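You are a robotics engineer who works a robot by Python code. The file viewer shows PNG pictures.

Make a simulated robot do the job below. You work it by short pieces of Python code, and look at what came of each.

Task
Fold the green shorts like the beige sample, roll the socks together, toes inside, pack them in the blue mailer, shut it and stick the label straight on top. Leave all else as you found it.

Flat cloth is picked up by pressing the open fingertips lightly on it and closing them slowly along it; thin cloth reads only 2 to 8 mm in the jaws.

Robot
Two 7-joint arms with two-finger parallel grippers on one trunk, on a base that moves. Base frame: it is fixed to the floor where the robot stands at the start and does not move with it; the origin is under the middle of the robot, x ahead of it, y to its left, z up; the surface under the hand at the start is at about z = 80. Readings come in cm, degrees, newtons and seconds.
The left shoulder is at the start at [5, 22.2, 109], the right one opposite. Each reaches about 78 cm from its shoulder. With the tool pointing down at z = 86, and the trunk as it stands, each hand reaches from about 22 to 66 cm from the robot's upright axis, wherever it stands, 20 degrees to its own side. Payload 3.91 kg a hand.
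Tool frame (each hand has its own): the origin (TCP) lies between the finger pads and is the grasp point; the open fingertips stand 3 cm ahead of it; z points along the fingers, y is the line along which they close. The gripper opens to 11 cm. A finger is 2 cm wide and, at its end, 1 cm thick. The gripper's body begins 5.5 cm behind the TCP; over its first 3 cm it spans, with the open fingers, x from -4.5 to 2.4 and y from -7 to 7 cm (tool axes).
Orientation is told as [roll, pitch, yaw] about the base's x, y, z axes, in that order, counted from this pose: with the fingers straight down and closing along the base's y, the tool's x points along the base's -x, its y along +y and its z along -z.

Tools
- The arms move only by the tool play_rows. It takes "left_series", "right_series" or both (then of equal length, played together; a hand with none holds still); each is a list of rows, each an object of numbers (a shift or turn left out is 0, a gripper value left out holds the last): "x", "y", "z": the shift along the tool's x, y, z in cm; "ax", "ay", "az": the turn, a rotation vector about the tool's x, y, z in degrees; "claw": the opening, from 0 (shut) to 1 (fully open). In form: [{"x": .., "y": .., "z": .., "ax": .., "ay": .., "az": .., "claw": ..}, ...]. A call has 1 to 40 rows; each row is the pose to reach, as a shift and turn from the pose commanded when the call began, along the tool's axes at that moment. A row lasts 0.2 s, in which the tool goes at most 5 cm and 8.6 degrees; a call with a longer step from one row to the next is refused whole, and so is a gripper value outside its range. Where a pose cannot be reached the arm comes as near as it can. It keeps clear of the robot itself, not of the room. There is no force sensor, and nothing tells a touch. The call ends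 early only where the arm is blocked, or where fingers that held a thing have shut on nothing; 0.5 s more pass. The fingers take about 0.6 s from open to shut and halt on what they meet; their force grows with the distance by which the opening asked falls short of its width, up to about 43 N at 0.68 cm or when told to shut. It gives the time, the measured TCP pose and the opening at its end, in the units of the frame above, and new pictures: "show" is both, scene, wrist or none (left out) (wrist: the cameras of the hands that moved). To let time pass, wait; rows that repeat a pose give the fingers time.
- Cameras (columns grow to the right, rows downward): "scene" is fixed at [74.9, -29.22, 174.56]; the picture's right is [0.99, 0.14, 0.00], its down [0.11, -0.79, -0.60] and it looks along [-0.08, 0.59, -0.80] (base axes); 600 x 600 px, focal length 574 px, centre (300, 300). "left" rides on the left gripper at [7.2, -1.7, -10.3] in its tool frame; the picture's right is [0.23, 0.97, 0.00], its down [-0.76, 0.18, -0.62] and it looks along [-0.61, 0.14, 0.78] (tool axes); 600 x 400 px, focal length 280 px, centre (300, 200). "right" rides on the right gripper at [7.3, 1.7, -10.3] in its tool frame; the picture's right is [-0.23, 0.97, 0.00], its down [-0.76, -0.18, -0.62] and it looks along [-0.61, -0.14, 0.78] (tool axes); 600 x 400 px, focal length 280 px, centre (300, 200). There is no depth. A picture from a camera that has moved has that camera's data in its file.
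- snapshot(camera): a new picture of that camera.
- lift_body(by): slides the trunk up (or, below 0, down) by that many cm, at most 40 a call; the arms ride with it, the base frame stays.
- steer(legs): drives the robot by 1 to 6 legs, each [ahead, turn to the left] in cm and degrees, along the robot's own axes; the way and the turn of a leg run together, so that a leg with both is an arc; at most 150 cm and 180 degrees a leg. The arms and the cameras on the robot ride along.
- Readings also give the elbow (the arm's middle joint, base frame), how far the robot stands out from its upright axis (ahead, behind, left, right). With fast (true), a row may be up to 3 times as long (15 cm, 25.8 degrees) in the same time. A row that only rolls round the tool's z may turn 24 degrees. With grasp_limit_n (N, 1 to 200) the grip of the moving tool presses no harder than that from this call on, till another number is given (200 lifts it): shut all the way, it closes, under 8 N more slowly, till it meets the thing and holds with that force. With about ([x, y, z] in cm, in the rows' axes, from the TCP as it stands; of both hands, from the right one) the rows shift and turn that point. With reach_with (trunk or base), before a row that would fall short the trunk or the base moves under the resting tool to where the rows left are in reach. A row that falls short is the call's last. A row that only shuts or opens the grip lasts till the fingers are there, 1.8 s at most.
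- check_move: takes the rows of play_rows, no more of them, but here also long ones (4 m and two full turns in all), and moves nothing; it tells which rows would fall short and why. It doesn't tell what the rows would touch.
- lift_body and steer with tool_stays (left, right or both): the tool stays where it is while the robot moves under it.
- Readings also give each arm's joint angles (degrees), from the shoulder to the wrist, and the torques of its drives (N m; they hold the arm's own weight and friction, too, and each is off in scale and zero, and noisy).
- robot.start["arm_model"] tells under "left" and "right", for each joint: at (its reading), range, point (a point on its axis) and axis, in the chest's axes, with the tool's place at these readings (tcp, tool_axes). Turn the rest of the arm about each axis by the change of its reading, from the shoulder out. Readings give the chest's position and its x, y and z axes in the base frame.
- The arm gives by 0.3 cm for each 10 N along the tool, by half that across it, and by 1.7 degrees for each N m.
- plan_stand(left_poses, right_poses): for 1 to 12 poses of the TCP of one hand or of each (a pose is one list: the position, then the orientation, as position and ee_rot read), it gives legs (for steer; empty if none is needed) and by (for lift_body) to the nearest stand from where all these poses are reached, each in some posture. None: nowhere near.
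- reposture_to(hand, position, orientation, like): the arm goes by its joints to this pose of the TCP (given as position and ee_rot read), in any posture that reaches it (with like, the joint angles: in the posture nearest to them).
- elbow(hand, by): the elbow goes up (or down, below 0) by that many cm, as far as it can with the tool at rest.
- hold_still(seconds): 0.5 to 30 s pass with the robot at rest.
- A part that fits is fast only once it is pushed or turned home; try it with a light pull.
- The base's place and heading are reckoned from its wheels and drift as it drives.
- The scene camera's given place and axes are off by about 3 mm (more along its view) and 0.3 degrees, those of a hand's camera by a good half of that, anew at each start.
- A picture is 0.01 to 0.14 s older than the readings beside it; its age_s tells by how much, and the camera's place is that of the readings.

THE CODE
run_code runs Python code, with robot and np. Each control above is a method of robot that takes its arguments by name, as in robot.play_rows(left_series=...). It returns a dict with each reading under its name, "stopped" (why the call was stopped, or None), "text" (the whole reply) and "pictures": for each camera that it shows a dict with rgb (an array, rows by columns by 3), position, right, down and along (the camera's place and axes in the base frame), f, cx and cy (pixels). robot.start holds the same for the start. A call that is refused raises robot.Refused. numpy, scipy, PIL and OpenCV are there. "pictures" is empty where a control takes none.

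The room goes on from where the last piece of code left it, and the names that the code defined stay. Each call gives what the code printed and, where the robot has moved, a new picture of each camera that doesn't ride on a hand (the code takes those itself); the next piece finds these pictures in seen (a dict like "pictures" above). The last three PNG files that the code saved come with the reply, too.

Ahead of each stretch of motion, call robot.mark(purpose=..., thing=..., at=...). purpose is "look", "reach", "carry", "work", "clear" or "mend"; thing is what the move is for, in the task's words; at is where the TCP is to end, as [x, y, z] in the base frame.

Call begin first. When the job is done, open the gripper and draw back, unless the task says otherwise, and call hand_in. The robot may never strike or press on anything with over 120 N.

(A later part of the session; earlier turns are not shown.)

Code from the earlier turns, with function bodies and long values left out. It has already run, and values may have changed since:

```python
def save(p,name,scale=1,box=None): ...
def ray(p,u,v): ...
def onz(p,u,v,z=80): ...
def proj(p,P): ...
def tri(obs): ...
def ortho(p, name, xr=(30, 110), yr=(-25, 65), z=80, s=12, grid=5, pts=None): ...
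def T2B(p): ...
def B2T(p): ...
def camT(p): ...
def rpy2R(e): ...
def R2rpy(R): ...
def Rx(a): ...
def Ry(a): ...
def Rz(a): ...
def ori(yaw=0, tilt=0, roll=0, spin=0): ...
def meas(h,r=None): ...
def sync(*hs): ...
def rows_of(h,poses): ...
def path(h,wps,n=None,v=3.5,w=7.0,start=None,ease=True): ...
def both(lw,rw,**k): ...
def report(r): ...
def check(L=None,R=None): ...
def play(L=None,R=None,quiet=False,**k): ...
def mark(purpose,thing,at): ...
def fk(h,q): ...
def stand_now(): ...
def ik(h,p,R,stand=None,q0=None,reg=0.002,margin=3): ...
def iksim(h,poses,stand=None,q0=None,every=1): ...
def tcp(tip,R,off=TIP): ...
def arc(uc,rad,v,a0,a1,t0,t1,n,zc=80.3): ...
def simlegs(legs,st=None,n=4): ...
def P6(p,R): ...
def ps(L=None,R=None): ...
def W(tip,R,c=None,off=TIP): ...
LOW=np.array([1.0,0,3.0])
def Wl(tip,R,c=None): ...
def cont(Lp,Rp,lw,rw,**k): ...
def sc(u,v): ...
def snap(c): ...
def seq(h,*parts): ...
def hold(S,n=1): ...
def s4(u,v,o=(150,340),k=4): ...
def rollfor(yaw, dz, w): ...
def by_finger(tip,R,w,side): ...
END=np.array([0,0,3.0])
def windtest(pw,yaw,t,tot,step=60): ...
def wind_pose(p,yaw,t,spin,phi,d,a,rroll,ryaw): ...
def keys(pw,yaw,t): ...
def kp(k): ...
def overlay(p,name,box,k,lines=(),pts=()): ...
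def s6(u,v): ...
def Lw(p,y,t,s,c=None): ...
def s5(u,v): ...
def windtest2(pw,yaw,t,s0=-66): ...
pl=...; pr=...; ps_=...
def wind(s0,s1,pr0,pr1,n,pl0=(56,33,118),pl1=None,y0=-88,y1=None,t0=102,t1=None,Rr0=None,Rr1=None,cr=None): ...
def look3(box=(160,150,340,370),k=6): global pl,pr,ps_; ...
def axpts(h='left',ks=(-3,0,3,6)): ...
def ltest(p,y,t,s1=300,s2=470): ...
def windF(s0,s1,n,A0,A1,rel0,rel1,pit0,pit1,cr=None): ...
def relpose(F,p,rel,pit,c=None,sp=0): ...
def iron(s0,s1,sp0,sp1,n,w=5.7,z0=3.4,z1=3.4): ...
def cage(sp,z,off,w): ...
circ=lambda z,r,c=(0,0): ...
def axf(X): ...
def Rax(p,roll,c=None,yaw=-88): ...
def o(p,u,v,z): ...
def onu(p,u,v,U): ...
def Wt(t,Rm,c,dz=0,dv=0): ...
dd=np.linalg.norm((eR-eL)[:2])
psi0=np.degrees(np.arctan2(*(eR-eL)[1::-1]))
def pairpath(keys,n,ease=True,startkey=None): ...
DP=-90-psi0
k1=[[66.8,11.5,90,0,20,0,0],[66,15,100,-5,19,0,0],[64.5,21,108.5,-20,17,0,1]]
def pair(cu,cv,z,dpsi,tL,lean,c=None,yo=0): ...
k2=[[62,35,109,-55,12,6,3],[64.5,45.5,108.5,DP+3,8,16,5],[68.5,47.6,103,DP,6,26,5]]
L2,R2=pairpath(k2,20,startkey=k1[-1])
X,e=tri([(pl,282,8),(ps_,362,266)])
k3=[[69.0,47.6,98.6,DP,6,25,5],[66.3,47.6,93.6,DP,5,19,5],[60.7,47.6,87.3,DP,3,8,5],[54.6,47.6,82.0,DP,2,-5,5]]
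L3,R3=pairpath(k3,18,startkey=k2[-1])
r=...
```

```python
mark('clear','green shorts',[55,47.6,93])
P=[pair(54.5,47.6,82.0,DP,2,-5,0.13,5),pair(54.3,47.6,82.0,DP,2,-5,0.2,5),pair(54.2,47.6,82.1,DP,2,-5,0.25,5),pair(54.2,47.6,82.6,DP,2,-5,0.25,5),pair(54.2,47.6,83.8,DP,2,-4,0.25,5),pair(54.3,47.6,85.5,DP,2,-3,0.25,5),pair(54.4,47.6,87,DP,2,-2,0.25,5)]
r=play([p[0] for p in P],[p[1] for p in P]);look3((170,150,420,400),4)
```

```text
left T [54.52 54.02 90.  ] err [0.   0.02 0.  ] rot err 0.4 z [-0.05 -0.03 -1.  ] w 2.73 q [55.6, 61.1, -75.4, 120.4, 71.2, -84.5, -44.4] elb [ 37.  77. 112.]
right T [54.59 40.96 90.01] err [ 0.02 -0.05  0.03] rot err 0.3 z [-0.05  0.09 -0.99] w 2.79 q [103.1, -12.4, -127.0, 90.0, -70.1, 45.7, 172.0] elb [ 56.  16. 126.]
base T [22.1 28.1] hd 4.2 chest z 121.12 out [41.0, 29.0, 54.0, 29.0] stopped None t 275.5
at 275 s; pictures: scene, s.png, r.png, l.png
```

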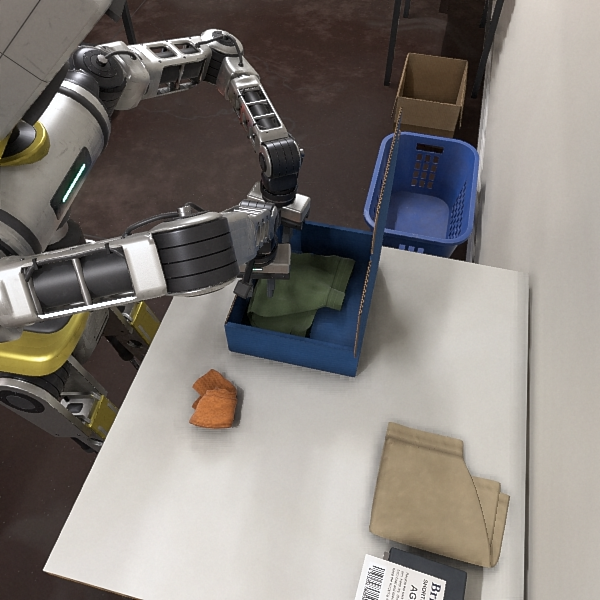

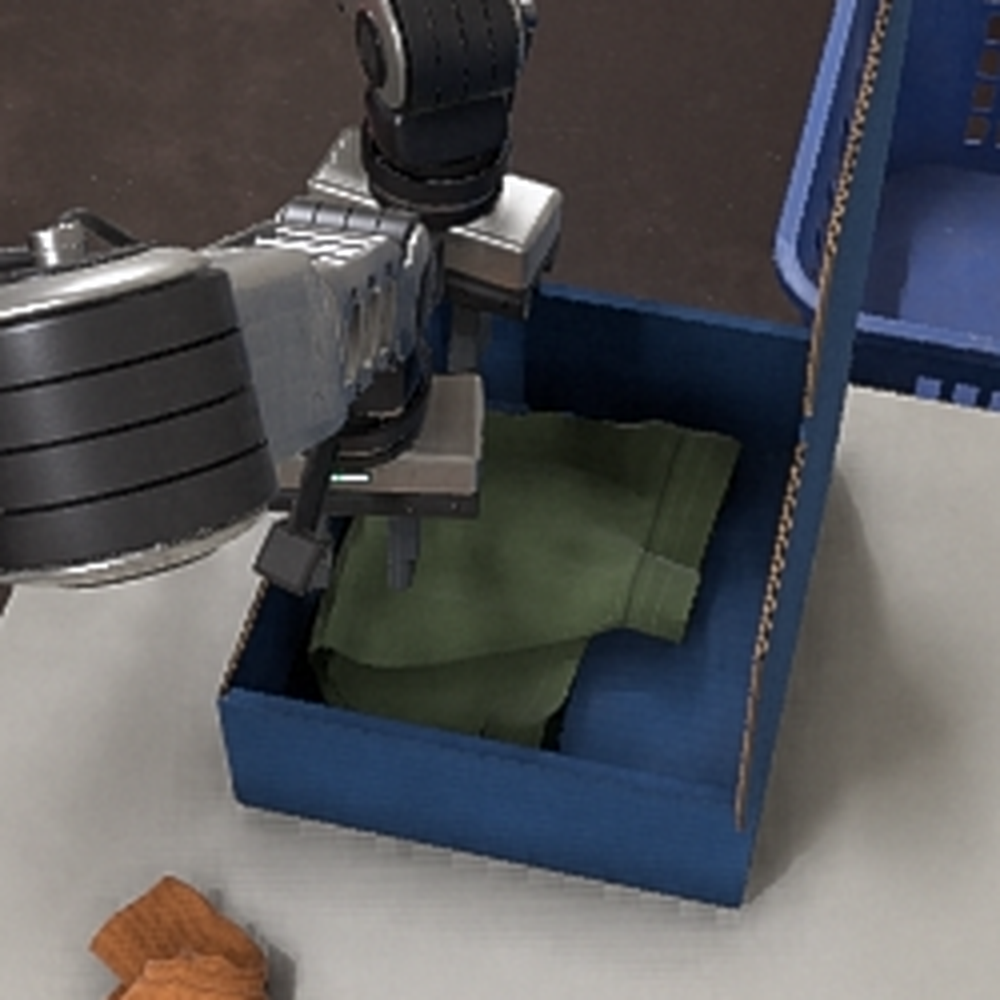

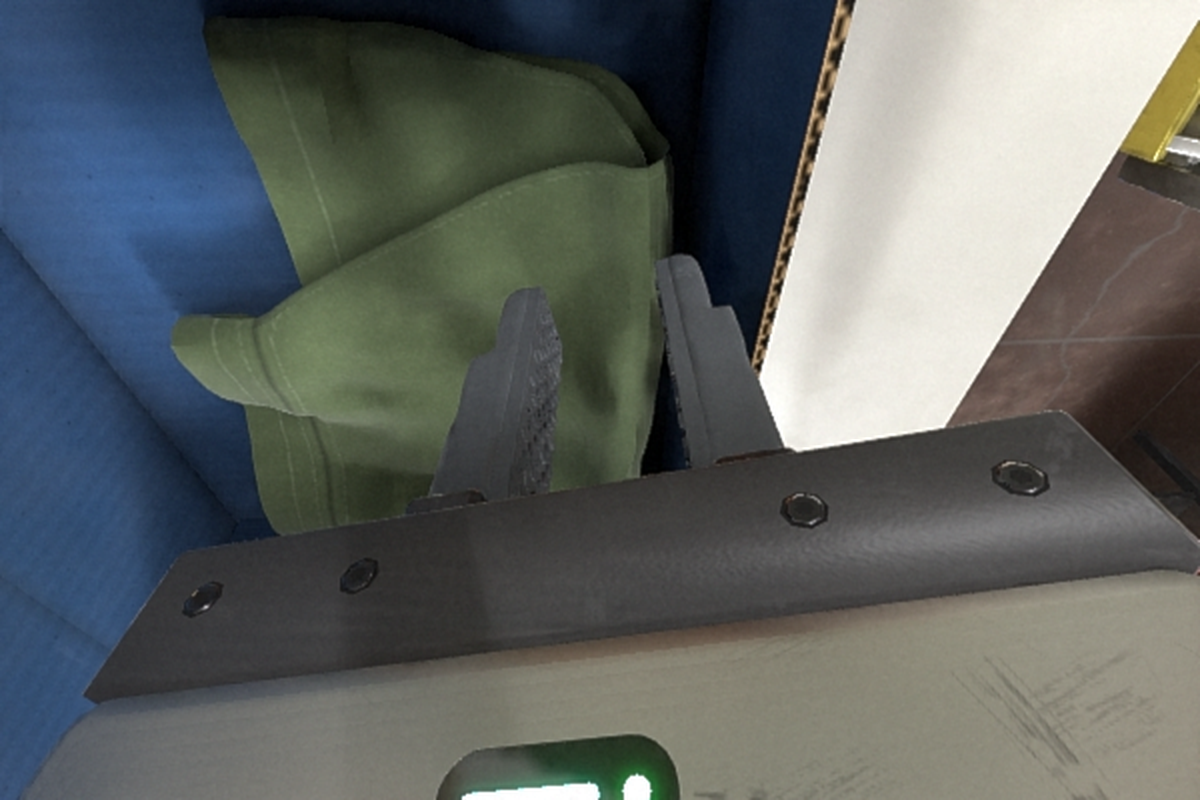

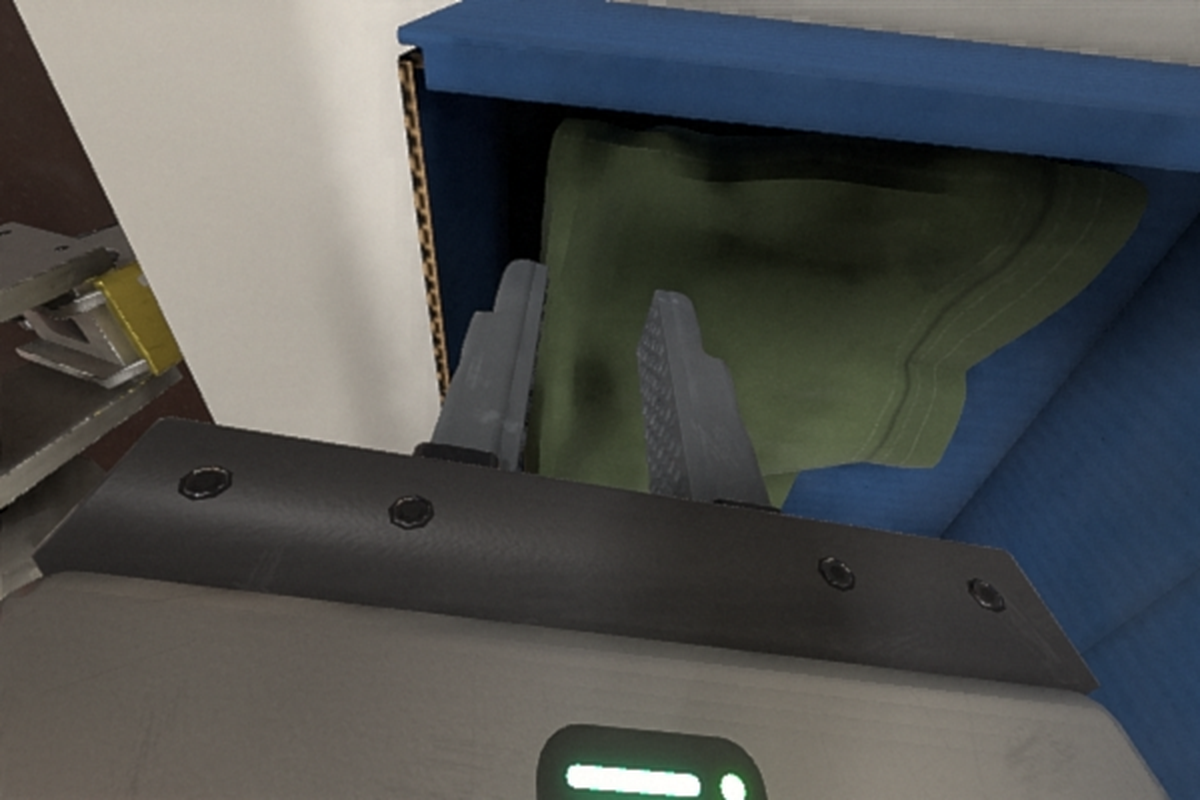

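```python
ortho(ps_,'a.png',(43,61),(11,29),80.4,50,grid=2)
ortho(ps_,'b.png',(48,78),(29,62),81.2,30)
```

```text
at 275 s; pictures: a.png, b.png
```

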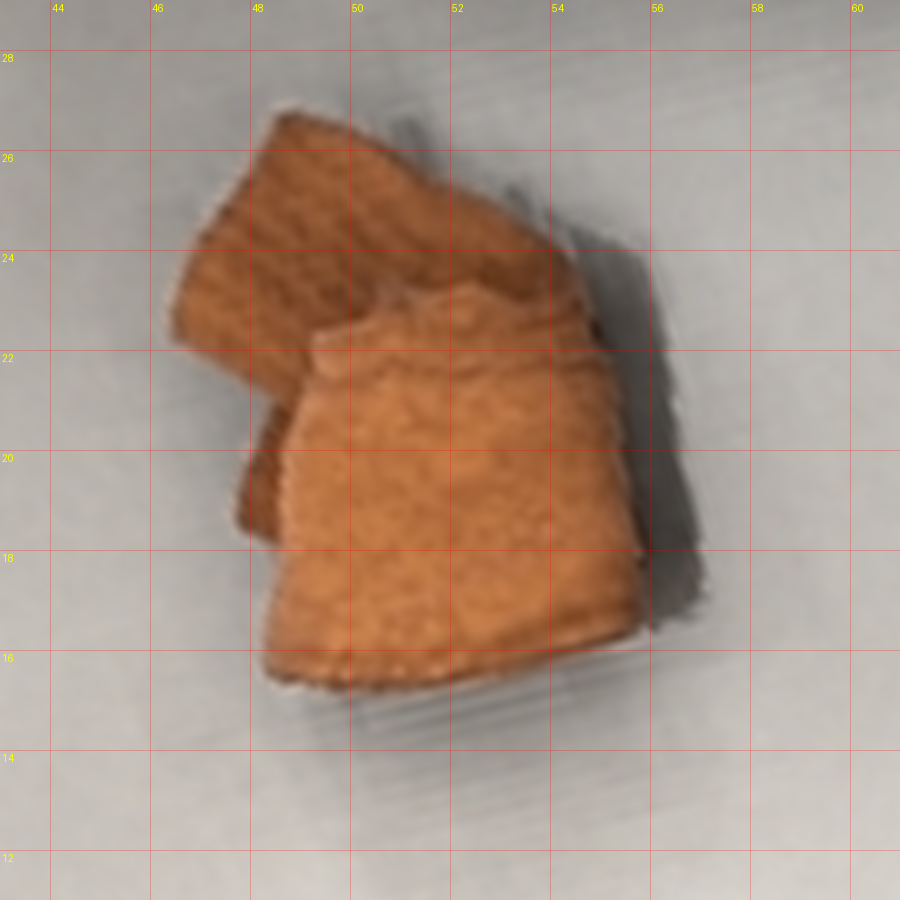

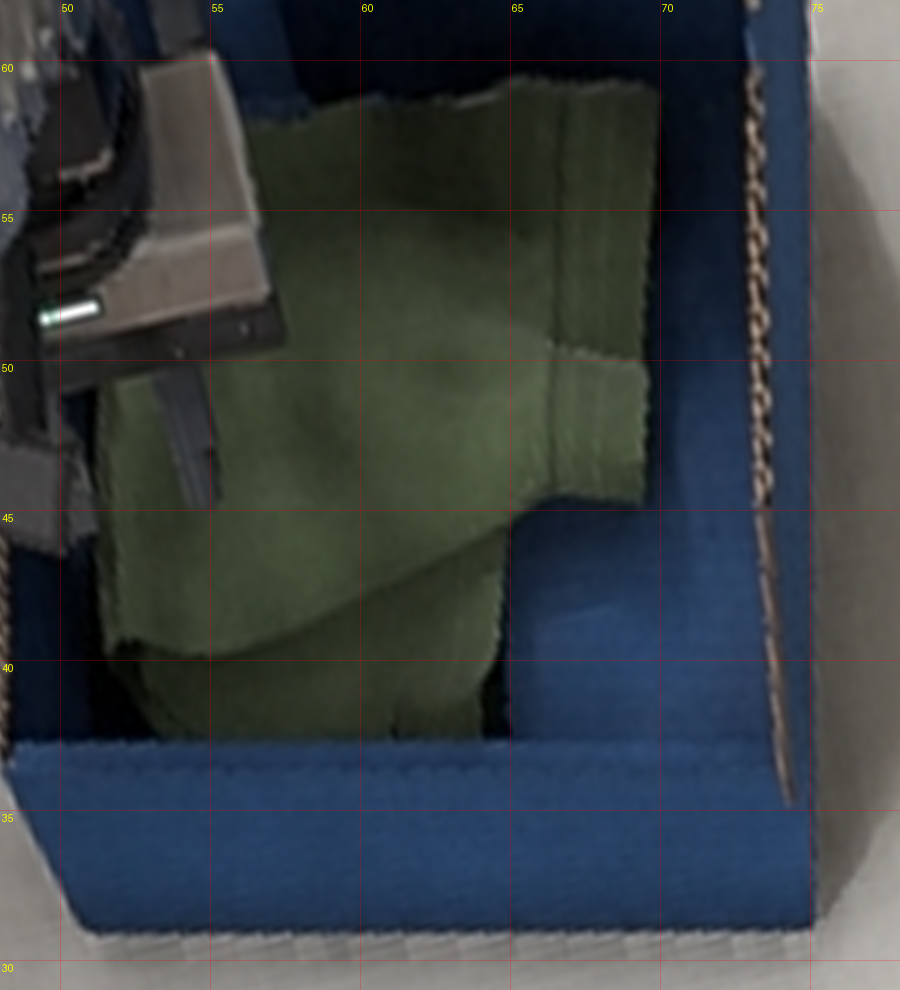

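```python
ortho(ps_,'a.png',(78,108),(0,28),81.0,30,grid=2)
ortho(pr,'b.png',(48,78),(29,62),81.2,30,grid=2)
ortho(pl,'c.png',(48,78),(29,62),81.4,30,grid=2)
```

```text
at 275 s; pictures: a.png, b.png, c.png
```

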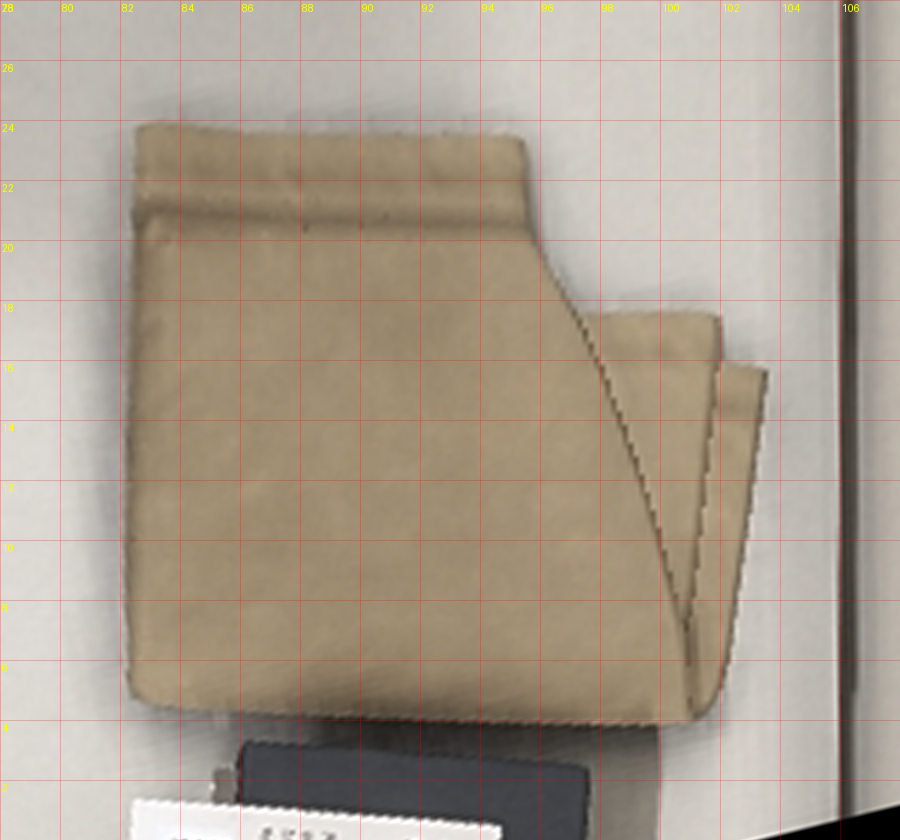

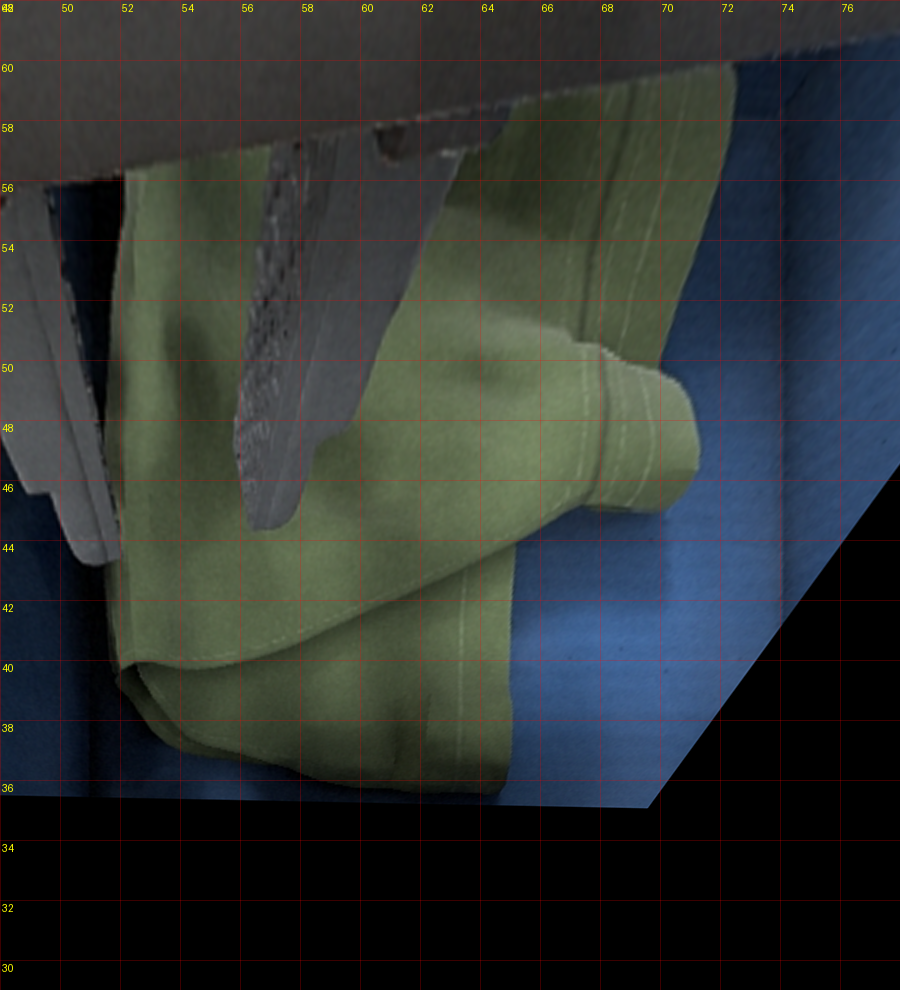

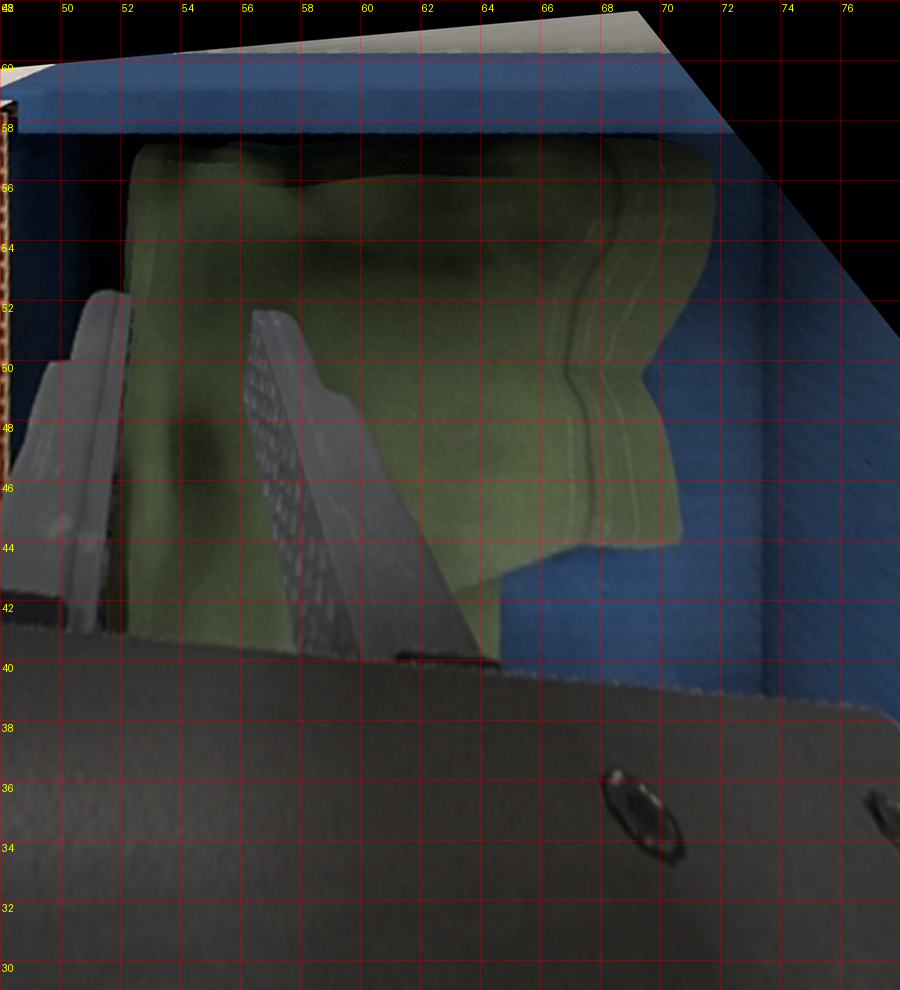

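```python
Rg=ori(178,45,0)
g_open=W([52.0,19.3,80.35],Rg,1.0,LOW);g_cl=W([52.0,18.0,80.35],Rg,6.0/11,LOW)
Ra=seq('right',([([55,40,96.5],ori(104,5,0),0.4),([58,27,95],ori(150,25,0),0.9),(g_open[0]+np.array([2.0,0,4.5]),Rg,1.0)],dict(w=7.8)))
Rb=path('right',[(g_open[0]+np.array([0.3,0,1.5]),Rg,1.0),g_open],start=Ra[-1],n=5)
Rc=path('right',[g_cl],start=Rb[-1],n=8,ease=False)
C0=np.array([52.9,18.0,82.1]);cT=Rg.T@(C0-g_cl[0])
def flip(th,du):
    Rm=ori(178,45-th,0);z=np.interp(th,[0,30,60,90,110],[82.1,82.5,83.1,83.45,83.35])
    return (np.array([C0[0]+du,C0[1],z])-Rm@cT,Rm,None)
n=18;s=np.arange(1,n+1)/n;a=0.12;vm=1/(1-a);s=np.where(s<a,vm*s*s/(2*a),np.where(s>1-a,1-vm*(1-s)**2/(2*a),vm*(s-a/2)))
Rf=[flip(110*k,9*min(1,k*1.15)) for k in s]
La=path('left',[([55.5,53,98],ori(-95,3,0),0.7)],n=7)
print(len(Ra))
r=check(La+[La[-1]]*(len(Ra+Rb)-len(La)),Ra+Rb)
allR=(Ra+Rb)[1::2]+Rf;r=check(None,allR)
q=iksim('right',Ra+Rb+Rf,every=5)
```

```text
16
every row is in reach
right hand would fall short: row 25, 26, 27, 28 (row 25: joint 3, 5 at its end (1 is at the shoulder); short by 0.4 cm and 4.0 degrees; another posture of the arm reaches the last pose; with reach_with the robot looks for a place from which the rows are in reach)
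right 0 [54.6 41.  90.7] [ 108  -15 -131   91  -62   41  169] 0.0 0.0 elb [ 55.  18. 129.] wr [ 56.  39. 110.]
right 5 [56.3 36.1 96.3] [ 110    3 -123  100  -62   47  142] 0.0 0.0 elb [ 57.   9. 130.] wr [ 59.  33. 115.]
right 10 [57.8 25.1 94.1] [  96   25 -118   96  -54   66   83] 0.0 0.0 elb [ 57.  -3. 123.] wr [ 67.  22. 111.]
right 15 [55.4 19.3 87.7] [  83   25 -119   83  -52   81   52] 0.0 0.0 elb [ 57.  -2. 117.] wr [ 69.  19. 101.]
right 20 [53.4 19.3 83.2] [  78   23 -121   81  -55   77   51] 0.0 0.0 elb [ 57.  -2. 114.] wr [67. 19. 97.]
right 25 [55.4 18.  83.7] [  89   29 -127  103  -80   57   73] 0.0 0.0 elb [ 56.  -5. 119.] wr [ 61.  18. 102.]
right 30 [58.  18.  84.1] [  89   29 -131  120 -134   62  116] 0.0 0.0 elb [ 56.  -5. 119.] wr [ 52.  18. 102.]
right 34 [60.3 18.  84. ] [  87   15 -144  121 -161   81  144] 0.21 1.2 elb [ 58.   2. 118.] wr [47. 19. 98.]
right 35 [60.8 18.  83.8] [  85   12 -144  118 -161   88  146] 0.72 4.2 elb [ 58.   4. 117.] wr [46. 20. 96.]
right 36 [60.7 18.  83.6] [  82    8 -144  116 -161   95  148] 1.24 7.1 elb [ 58.   5. 115.] wr [45. 22. 95.]
right 37 [60.7 18.  83.5] [  80    6 -144  114 -161  100  150] 1.59 9.1 elb [ 58.   7. 114.] wr [45. 23. 94.]
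right 38 [60.7 18.  83.5] [  79    5 -144  113 -161  102  150] 1.71 9.7 elb [ 58.   7. 114.] wr [45. 23. 94.]
at 275 s; pictures: scene
```

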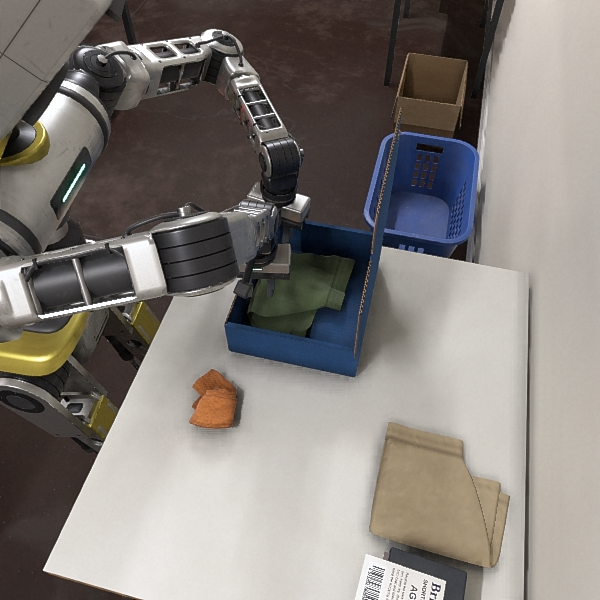

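```python
def flip(th,du,dv=0):
    Rm=ori(178,45-th,0);z=np.interp(th,[0,30,60,90,110],[82.1,82.5,83.1,83.45,83.35])
    return (np.array([C0[0]+du,C0[1]+dv,z])-Rm@cT,Rm,None)
for du,dv in [(13,0),(16,0),(19,0),(13,-6),(16,-4)]:
    Rf=[flip(110*k,du*min(1,k*1.15),dv*min(1,k*1.15)) for k in s]
    print(du,dv,robot.check_move(right_series=rows_of('right',(Ra+Rb)[::1]+Rf))['text'][:120])
```

```text
13 0 right hand would fall short: row 36, 37, 38, 39 (row 36: joint 3, 5 at its end (1 is at the shoulder); short by 0.3 cm a
16 0 right hand would fall short: row 37, 38, 39 (row 37: joint 3, 5 at its end (1 is at the shoulder); short by 0.4 cm and 8
19 0 right hand would fall short: row 37, 38, 39 (row 37: joint 3, 5 at its end (1 is at the shoulder); short by 0.2 cm and 7
13 -6 right hand would fall short: row 35, 36, 37, 38, 39 (row 35: joint 3, 5 at its end (1 is at the shoulder); short by 0.8 
16 -4 right hand would fall short: row 36, 37, 38, 39 (row 36: joint 3, 5 at its end (1 is at the shoulder); short by 1.0 cm a
at 275 s; pictures: scene
```

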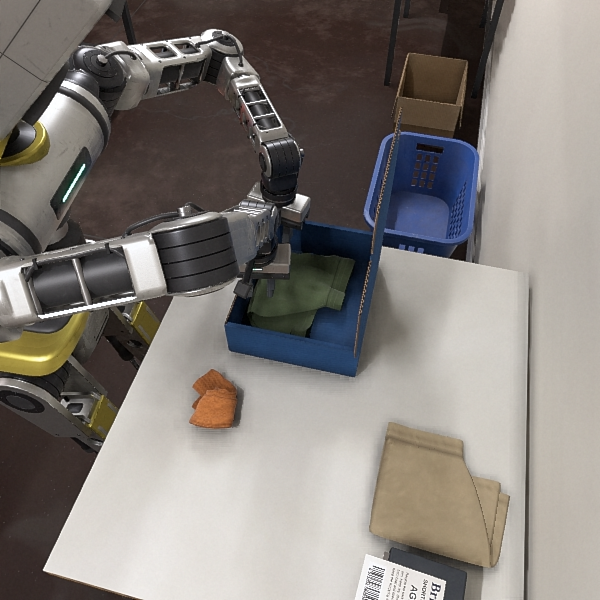

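```python
def flip(th,du,dv=0,dy=0):
    Rm=ori(178+dy,45-th,0);z=np.interp(th,[0,30,60,90,110],[82.1,82.5,83.1,83.45,83.35])
    return (np.array([C0[0]+du,C0[1]+dv,z])-Rm@cT,Rm,None)
for du,dv,dy in [(13,0,0),(13,0,20),(13,2,30),(16,2,25),(16,2,40)]:
    P=flip(110,du,dv,dy)
    for q0 in ([20,40,-40,120,-120,70,120],[45,45,-80,120,-140,70,130],[80,25,-130,115,-150,80,140],[20,20,-20,110,40,-40,-40]):
        q,e1,e2,pts=ik('right',P[0],P[1],q0=q0);print('  ',du,dv,dy,np.round(q),e1,e2,np.round(pts[3]))
    Rf=[flip(110*k,du*min(1,k*1.15),dv*min(1,k*1.15),dy*k) for k in s]
    print(du,dv,dy,robot.check_move(right_series=rows_of('right',(Ra+Rb)[::1]+Rf))['text'][:120])
```

```text
13 0 0 [  82.    7. -144.  108. -161.   94.  147.] 1.56 9.6 [ 58.   6. 115.]
   13 0 0 [  82.    7. -144.  108. -161.   94.  147.] 1.56 9.6 [ 58.   6. 115.]
   13 0 0 [  82.    7. -144.  108. -161.   94.  147.] 1.56 9.6 [ 58.   6. 115.]
   13 0 0 [ 13.  33. -65. 109. -40. -71. -93.] 0.0 0.0 [37. -8. 96.]
13 0 0 right hand would fall short: row 36, 37, 38, 39 (row 36: joint 3, 5 at its end (1 is at the shoulder); short by 0.3 cm a
   13 0 20 [ -21.   -9.   -2.  112. -161.   30.  -32.] 0.0 0.0 [20. 11. 93.]
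   13 0 20 [ -21.   -9.   -2.  112. -161.   30.  -32.] 0.0 0.0 [20. 11. 93.]
   13 0 20 [  89.   10. -144.  113. -161.   80.  134.] 3.48 22.0 [ 58.   4. 119.]
   13 0 20 [   9.   42.  -59.  112.  -36.  -45. -101.] 0.0 0.0 [ 35. -12.  98.]
13 0 20 right hand would fall short: row 35, 36, 37, 38, 39 (row 35: joint 5 at its end (1 is at the shoulder); short by 1.1 cm 
   13 2 30 [ -17.   10.  -14.  111. -161.   28.  -15.] 0.0 0.0 [23.  1. 92.]
   13 2 30 [ -17.   10.  -14.  111. -161.   28.  -15.] 0.0 0.0 [23.  1. 92.]
   13 2 30 [  93.   11. -144.  114. -161.   70.  127.] 3.8 25.9 [ 58.   4. 121.]
   13 2 30 [  11.   44.  -59.  111.  -31.  -34. -106.] 0.0 0.0 [ 36. -13.  99.]
13 2 30 right hand would fall short: row 35, 36, 37, 38, 39 (row 35: joint 5 at its end (1 is at the shoulder); short by 1.1 cm 
   16 2 25 [ -14.   -3.   -7.  107. -161.   31.  -26.] 0.0 0.0 [24.  8. 92.]
   16 2 25 [ -14.   -3.   -7.  107. -161.   31.  -26.] 0.0 0.0 [24.  8. 92.]
   16 2 25 [  92.   11. -144.  108. -161.   68.  129.] 3.25 22.9 [ 59.   4. 120.]
   16 2 25 [  16.   41.  -61.  107.  -30.  -39. -105.] 0.0 0.0 [ 37. -11.  98.]
16 2 25 right hand would fall short: row 35, 36, 37, 38, 39 (row 35: joint 5 at its end (1 is at the shoulder); short by 1.0 cm 
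   16 2 40 [   2.   35.  -36.  104. -161.   20.   11.] 0.0 0.0 [ 33. -10.  96.]
   16 2 40 [   2.   35.  -36.  104. -161.   20.   11.] 0.0 0.0 [ 33. -10.  96.]
   16 2 40 [   2.   35.  -36.  104. -161.   20.   11.] 0.0 0.0 [ 33. -10.  96.]
   16 2 40 [  21.   47.  -64.  104.  -22.  -20. -111.] 0.0 0.0 [ 39. -14. 101.]
16 2 40 every row is in reach
at 275 s; pictures: scene
```

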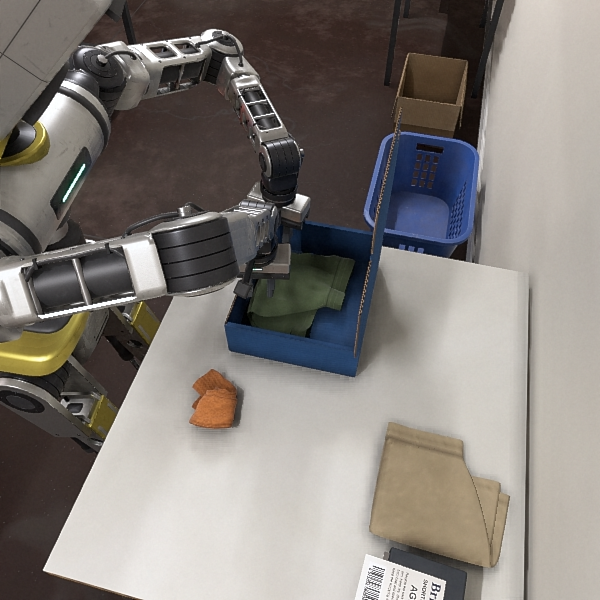

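```python
for du,dv,dy in [(10,0,-10),(10,0,-15),(10,0,-20),(13,0,-15),(10,0,-25),(8,0,-25)]:
    Rf=[flip(110*k,du*min(1,k*1.15),dv*min(1,k*1.15),dy*k) for k in s]
    q,e1,e2,pts=ik('right',Rf[-1][0],Rf[-1][1],q0=[80,25,-130,115,-150,80,140])
    print(du,dv,dy,np.round(q),e1,e2,np.round(pts[3]),robot.check_move(right_series=rows_of('right',(Ra+Rb)[::1]+Rf))['text'][:120])
```

```text
10 0 -10 [  77.    5. -144.  109. -161.  104.  154.] 0.52 3.1 [ 57.   7. 113.] every row is in reach
10 0 -15 [  75.    5. -143.  107. -161.  106.  156.] 0.0 0.0 [ 57.   7. 112.] every row is in reach
10 0 -20 [  72.    7. -137.  105. -161.  109.  152.] 0.0 0.0 [ 57.   6. 110.] every row is in reach
13 0 -15 [  77.    6. -143.  104. -161.  100.  153.] 0.0 0.0 [ 57.   6. 113.] every row is in reach
10 0 -25 [  70.    7. -134.  102. -158.  111.  152.] 0.0 0.0 [ 56.   6. 110.] every row is in reach
8 0 -25 [  72.    3. -139.  104. -152.  112.  159.] 0.0 0.0 [ 57.   8. 111.] every row is in reach
at 275 s; pictures: scene
```

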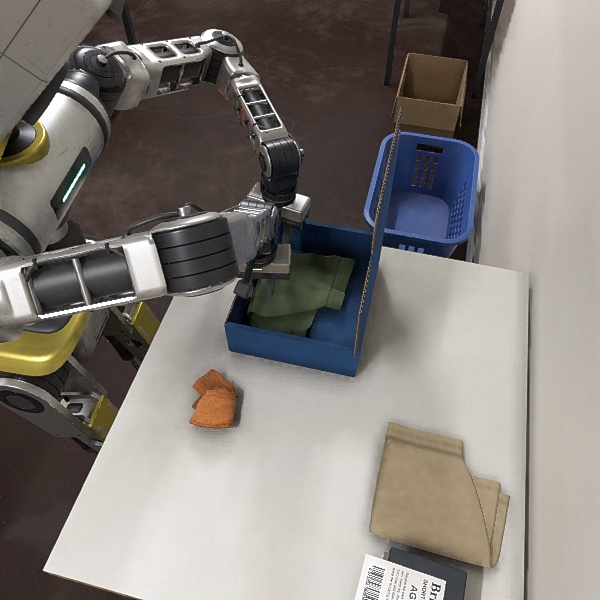

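```python
mark('reach','sock roll',g_open[0])
r=play(La,Ra);look3((150,330,330,480),6)
pts=[(g_open[0]+Rg@np.array([x,y,3]),'') for x in (-1,1) for y in (-5.5,5.5)]
overlay(pr,'r.png',(150,0,500,260),3.4,pts=pts)
```

```text
left T [55.56 52.94 97.98] err [ 0.06 -0.06 -0.02] rot err 0.3 z [-0.01 -0.05 -1.  ] w 7.73 q [65.0, 61.3, -70.3, 124.6, 80.9, -92.3, -38.6] elb [ 38.  77. 115.]
right T [55.42 19.2  87.73] err [ 0.   -0.05  0.05] rot err 0.3 z [-0.7   0.02 -0.71] w 10.98 q [80.6, 25.6, -115.5, 83.1, -55.0, 83.3, 53.5] elb [ 57.  -3. 116.]
base T [22.1 28.1] hd 4.2 chest z 121.17 out [52.0, 29.0, 54.0, 41.0] stopped None t 279.1
at 279 s; pictures: scene, s.png, l.png, r.png
```

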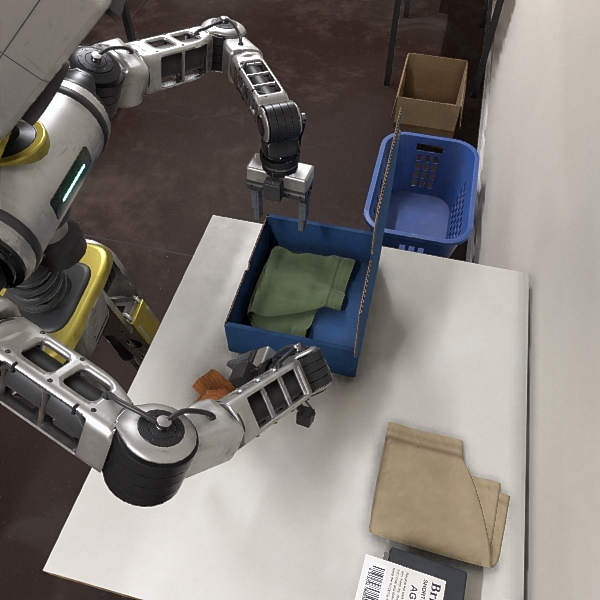

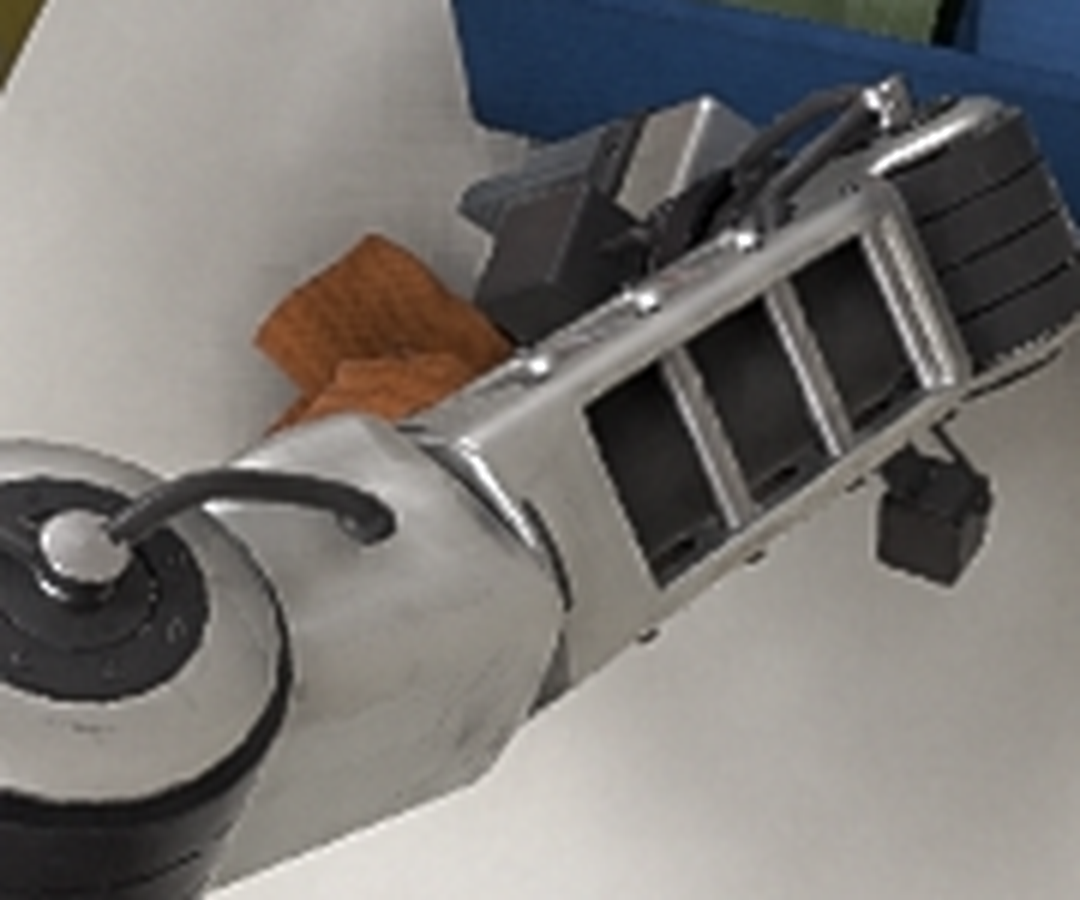

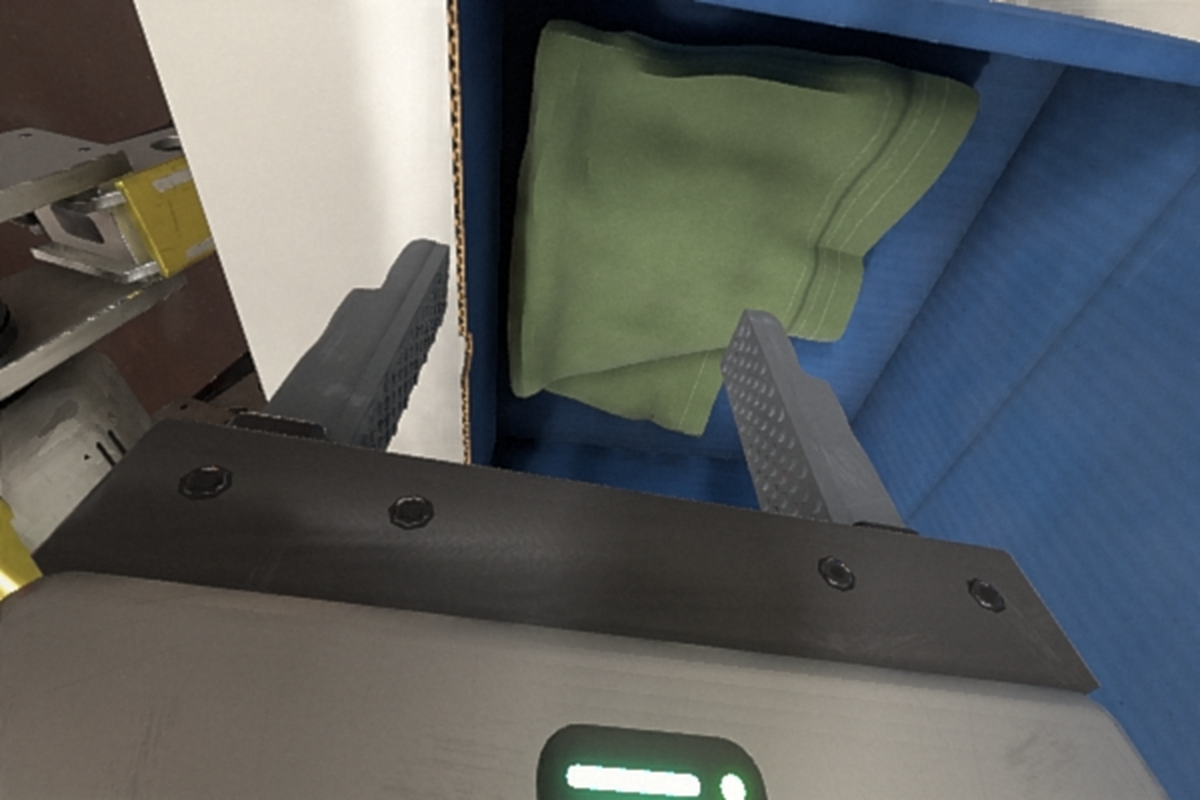

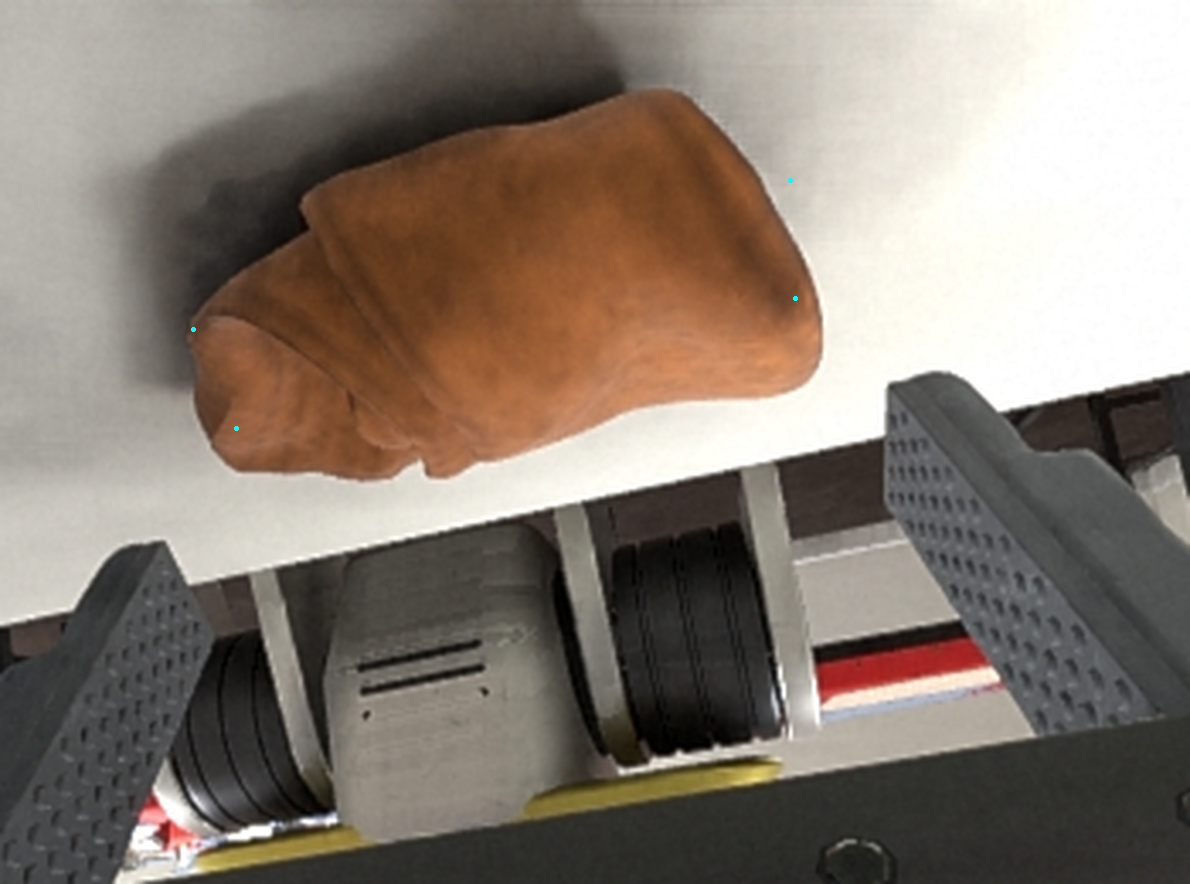

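```python
for (x,y) in [(821,330),(795,250),(745,160),(690,97),(192,335),(205,430),(240,470),(302,200),(430,478)]:
    print((x,y),[o(pr,150+x/3.4,y/3.4,z) for z in (80.5,81.5,82.5,83.5)])
```

```text
(821, 330) [array([45.8, 12.6, 80.5]), array([48.2, 13.1, 81.5]), array([50.5, 13.5, 82.5]), array([52.8, 14. , 83.5])]
(795, 250) [array([49.7, 13.5, 80.5]), array([51.6, 13.9, 81.5]), array([53.5, 14.3, 82.5]), array([55.4, 14.7, 83.5])]
(745, 160) [array([53. , 14.7, 80.5]), array([54.5, 14.9, 81.5]), array([56.1, 15.2, 82.5]), array([57.7, 15.5, 83.5])]
(690, 97) [array([54.8, 15.5, 80.5]), array([56.2, 15.7, 81.5]), array([57.5, 15.9, 82.5]), array([58.9, 16. , 83.5])]
(192, 335) [array([52.3, 24.8, 80.5]), array([53.9, 24. , 81.5]), array([55.5, 23.2, 82.5]), array([57.2, 22.4, 83.5])]
(205, 430) [array([48.4, 26.7, 80.5]), array([50.5, 25.7, 81.5]), array([52.5, 24.7, 82.5]), array([54.6, 23.7, 83.5])]
(240, 470) [array([45.8, 27.1, 80.5]), array([48.1, 26.1, 81.5]), array([50.5, 25. , 82.5]), array([52.8, 24. , 83.5])]
(302, 200) [array([55. , 21.4, 80.5]), array([56.3, 21. , 81.5]), array([57.7, 20.5, 82.5]), array([59. , 20.1, 83.5])]
(430, 478) [array([42.2, 23.1, 80.5]), array([44.9, 22.4, 81.5]), array([47.6, 21.8, 82.5]), array([50.3, 21.2, 83.5])]
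at 279 s; pictures: none, as the robot has not moved
```

```python
g_open=W([52.0,18.7,80.4],Rg,1.0,LOW);g_cl=W([52.0,17.8,80.45],Rg,6.1/11,LOW)
Rb=path('right',[(g_open[0]+np.array([0.5,0,2.0]),Rg,1.0),g_open],n=6)
Rc=path('right',[g_cl],start=Rb[-1],n=9,ease=False)
r=play(None,Rb+Rc);look3((150,330,330,480),6)
```

```text
left T [55.56 52.94 97.98] err [ 0.06 -0.06 -0.02] rot err 0.3 z [-0.01 -0.05 -1.  ] w 7.73 q [65.0, 61.3, -70.3, 124.6, 80.9, -92.3, -38.6] elb [ 38.  77. 115.]
right T [53.47 17.67 83.35] err [ 0.05 -0.09  0.07] rot err 0.2 z [-0.7   0.02 -0.71] w 5.9 q [75.7, 26.8, -117.5, 83.0, -58.5, 78.7, 51.3] elb [ 56.  -4. 113.]
base T [22.1 28.1] hd 4.2 chest z 121.17 out [50.0, 29.0, 54.0, 42.0] stopped None t 282.6
at 283 s; pictures: scene, s.png, r.png, l.png
```

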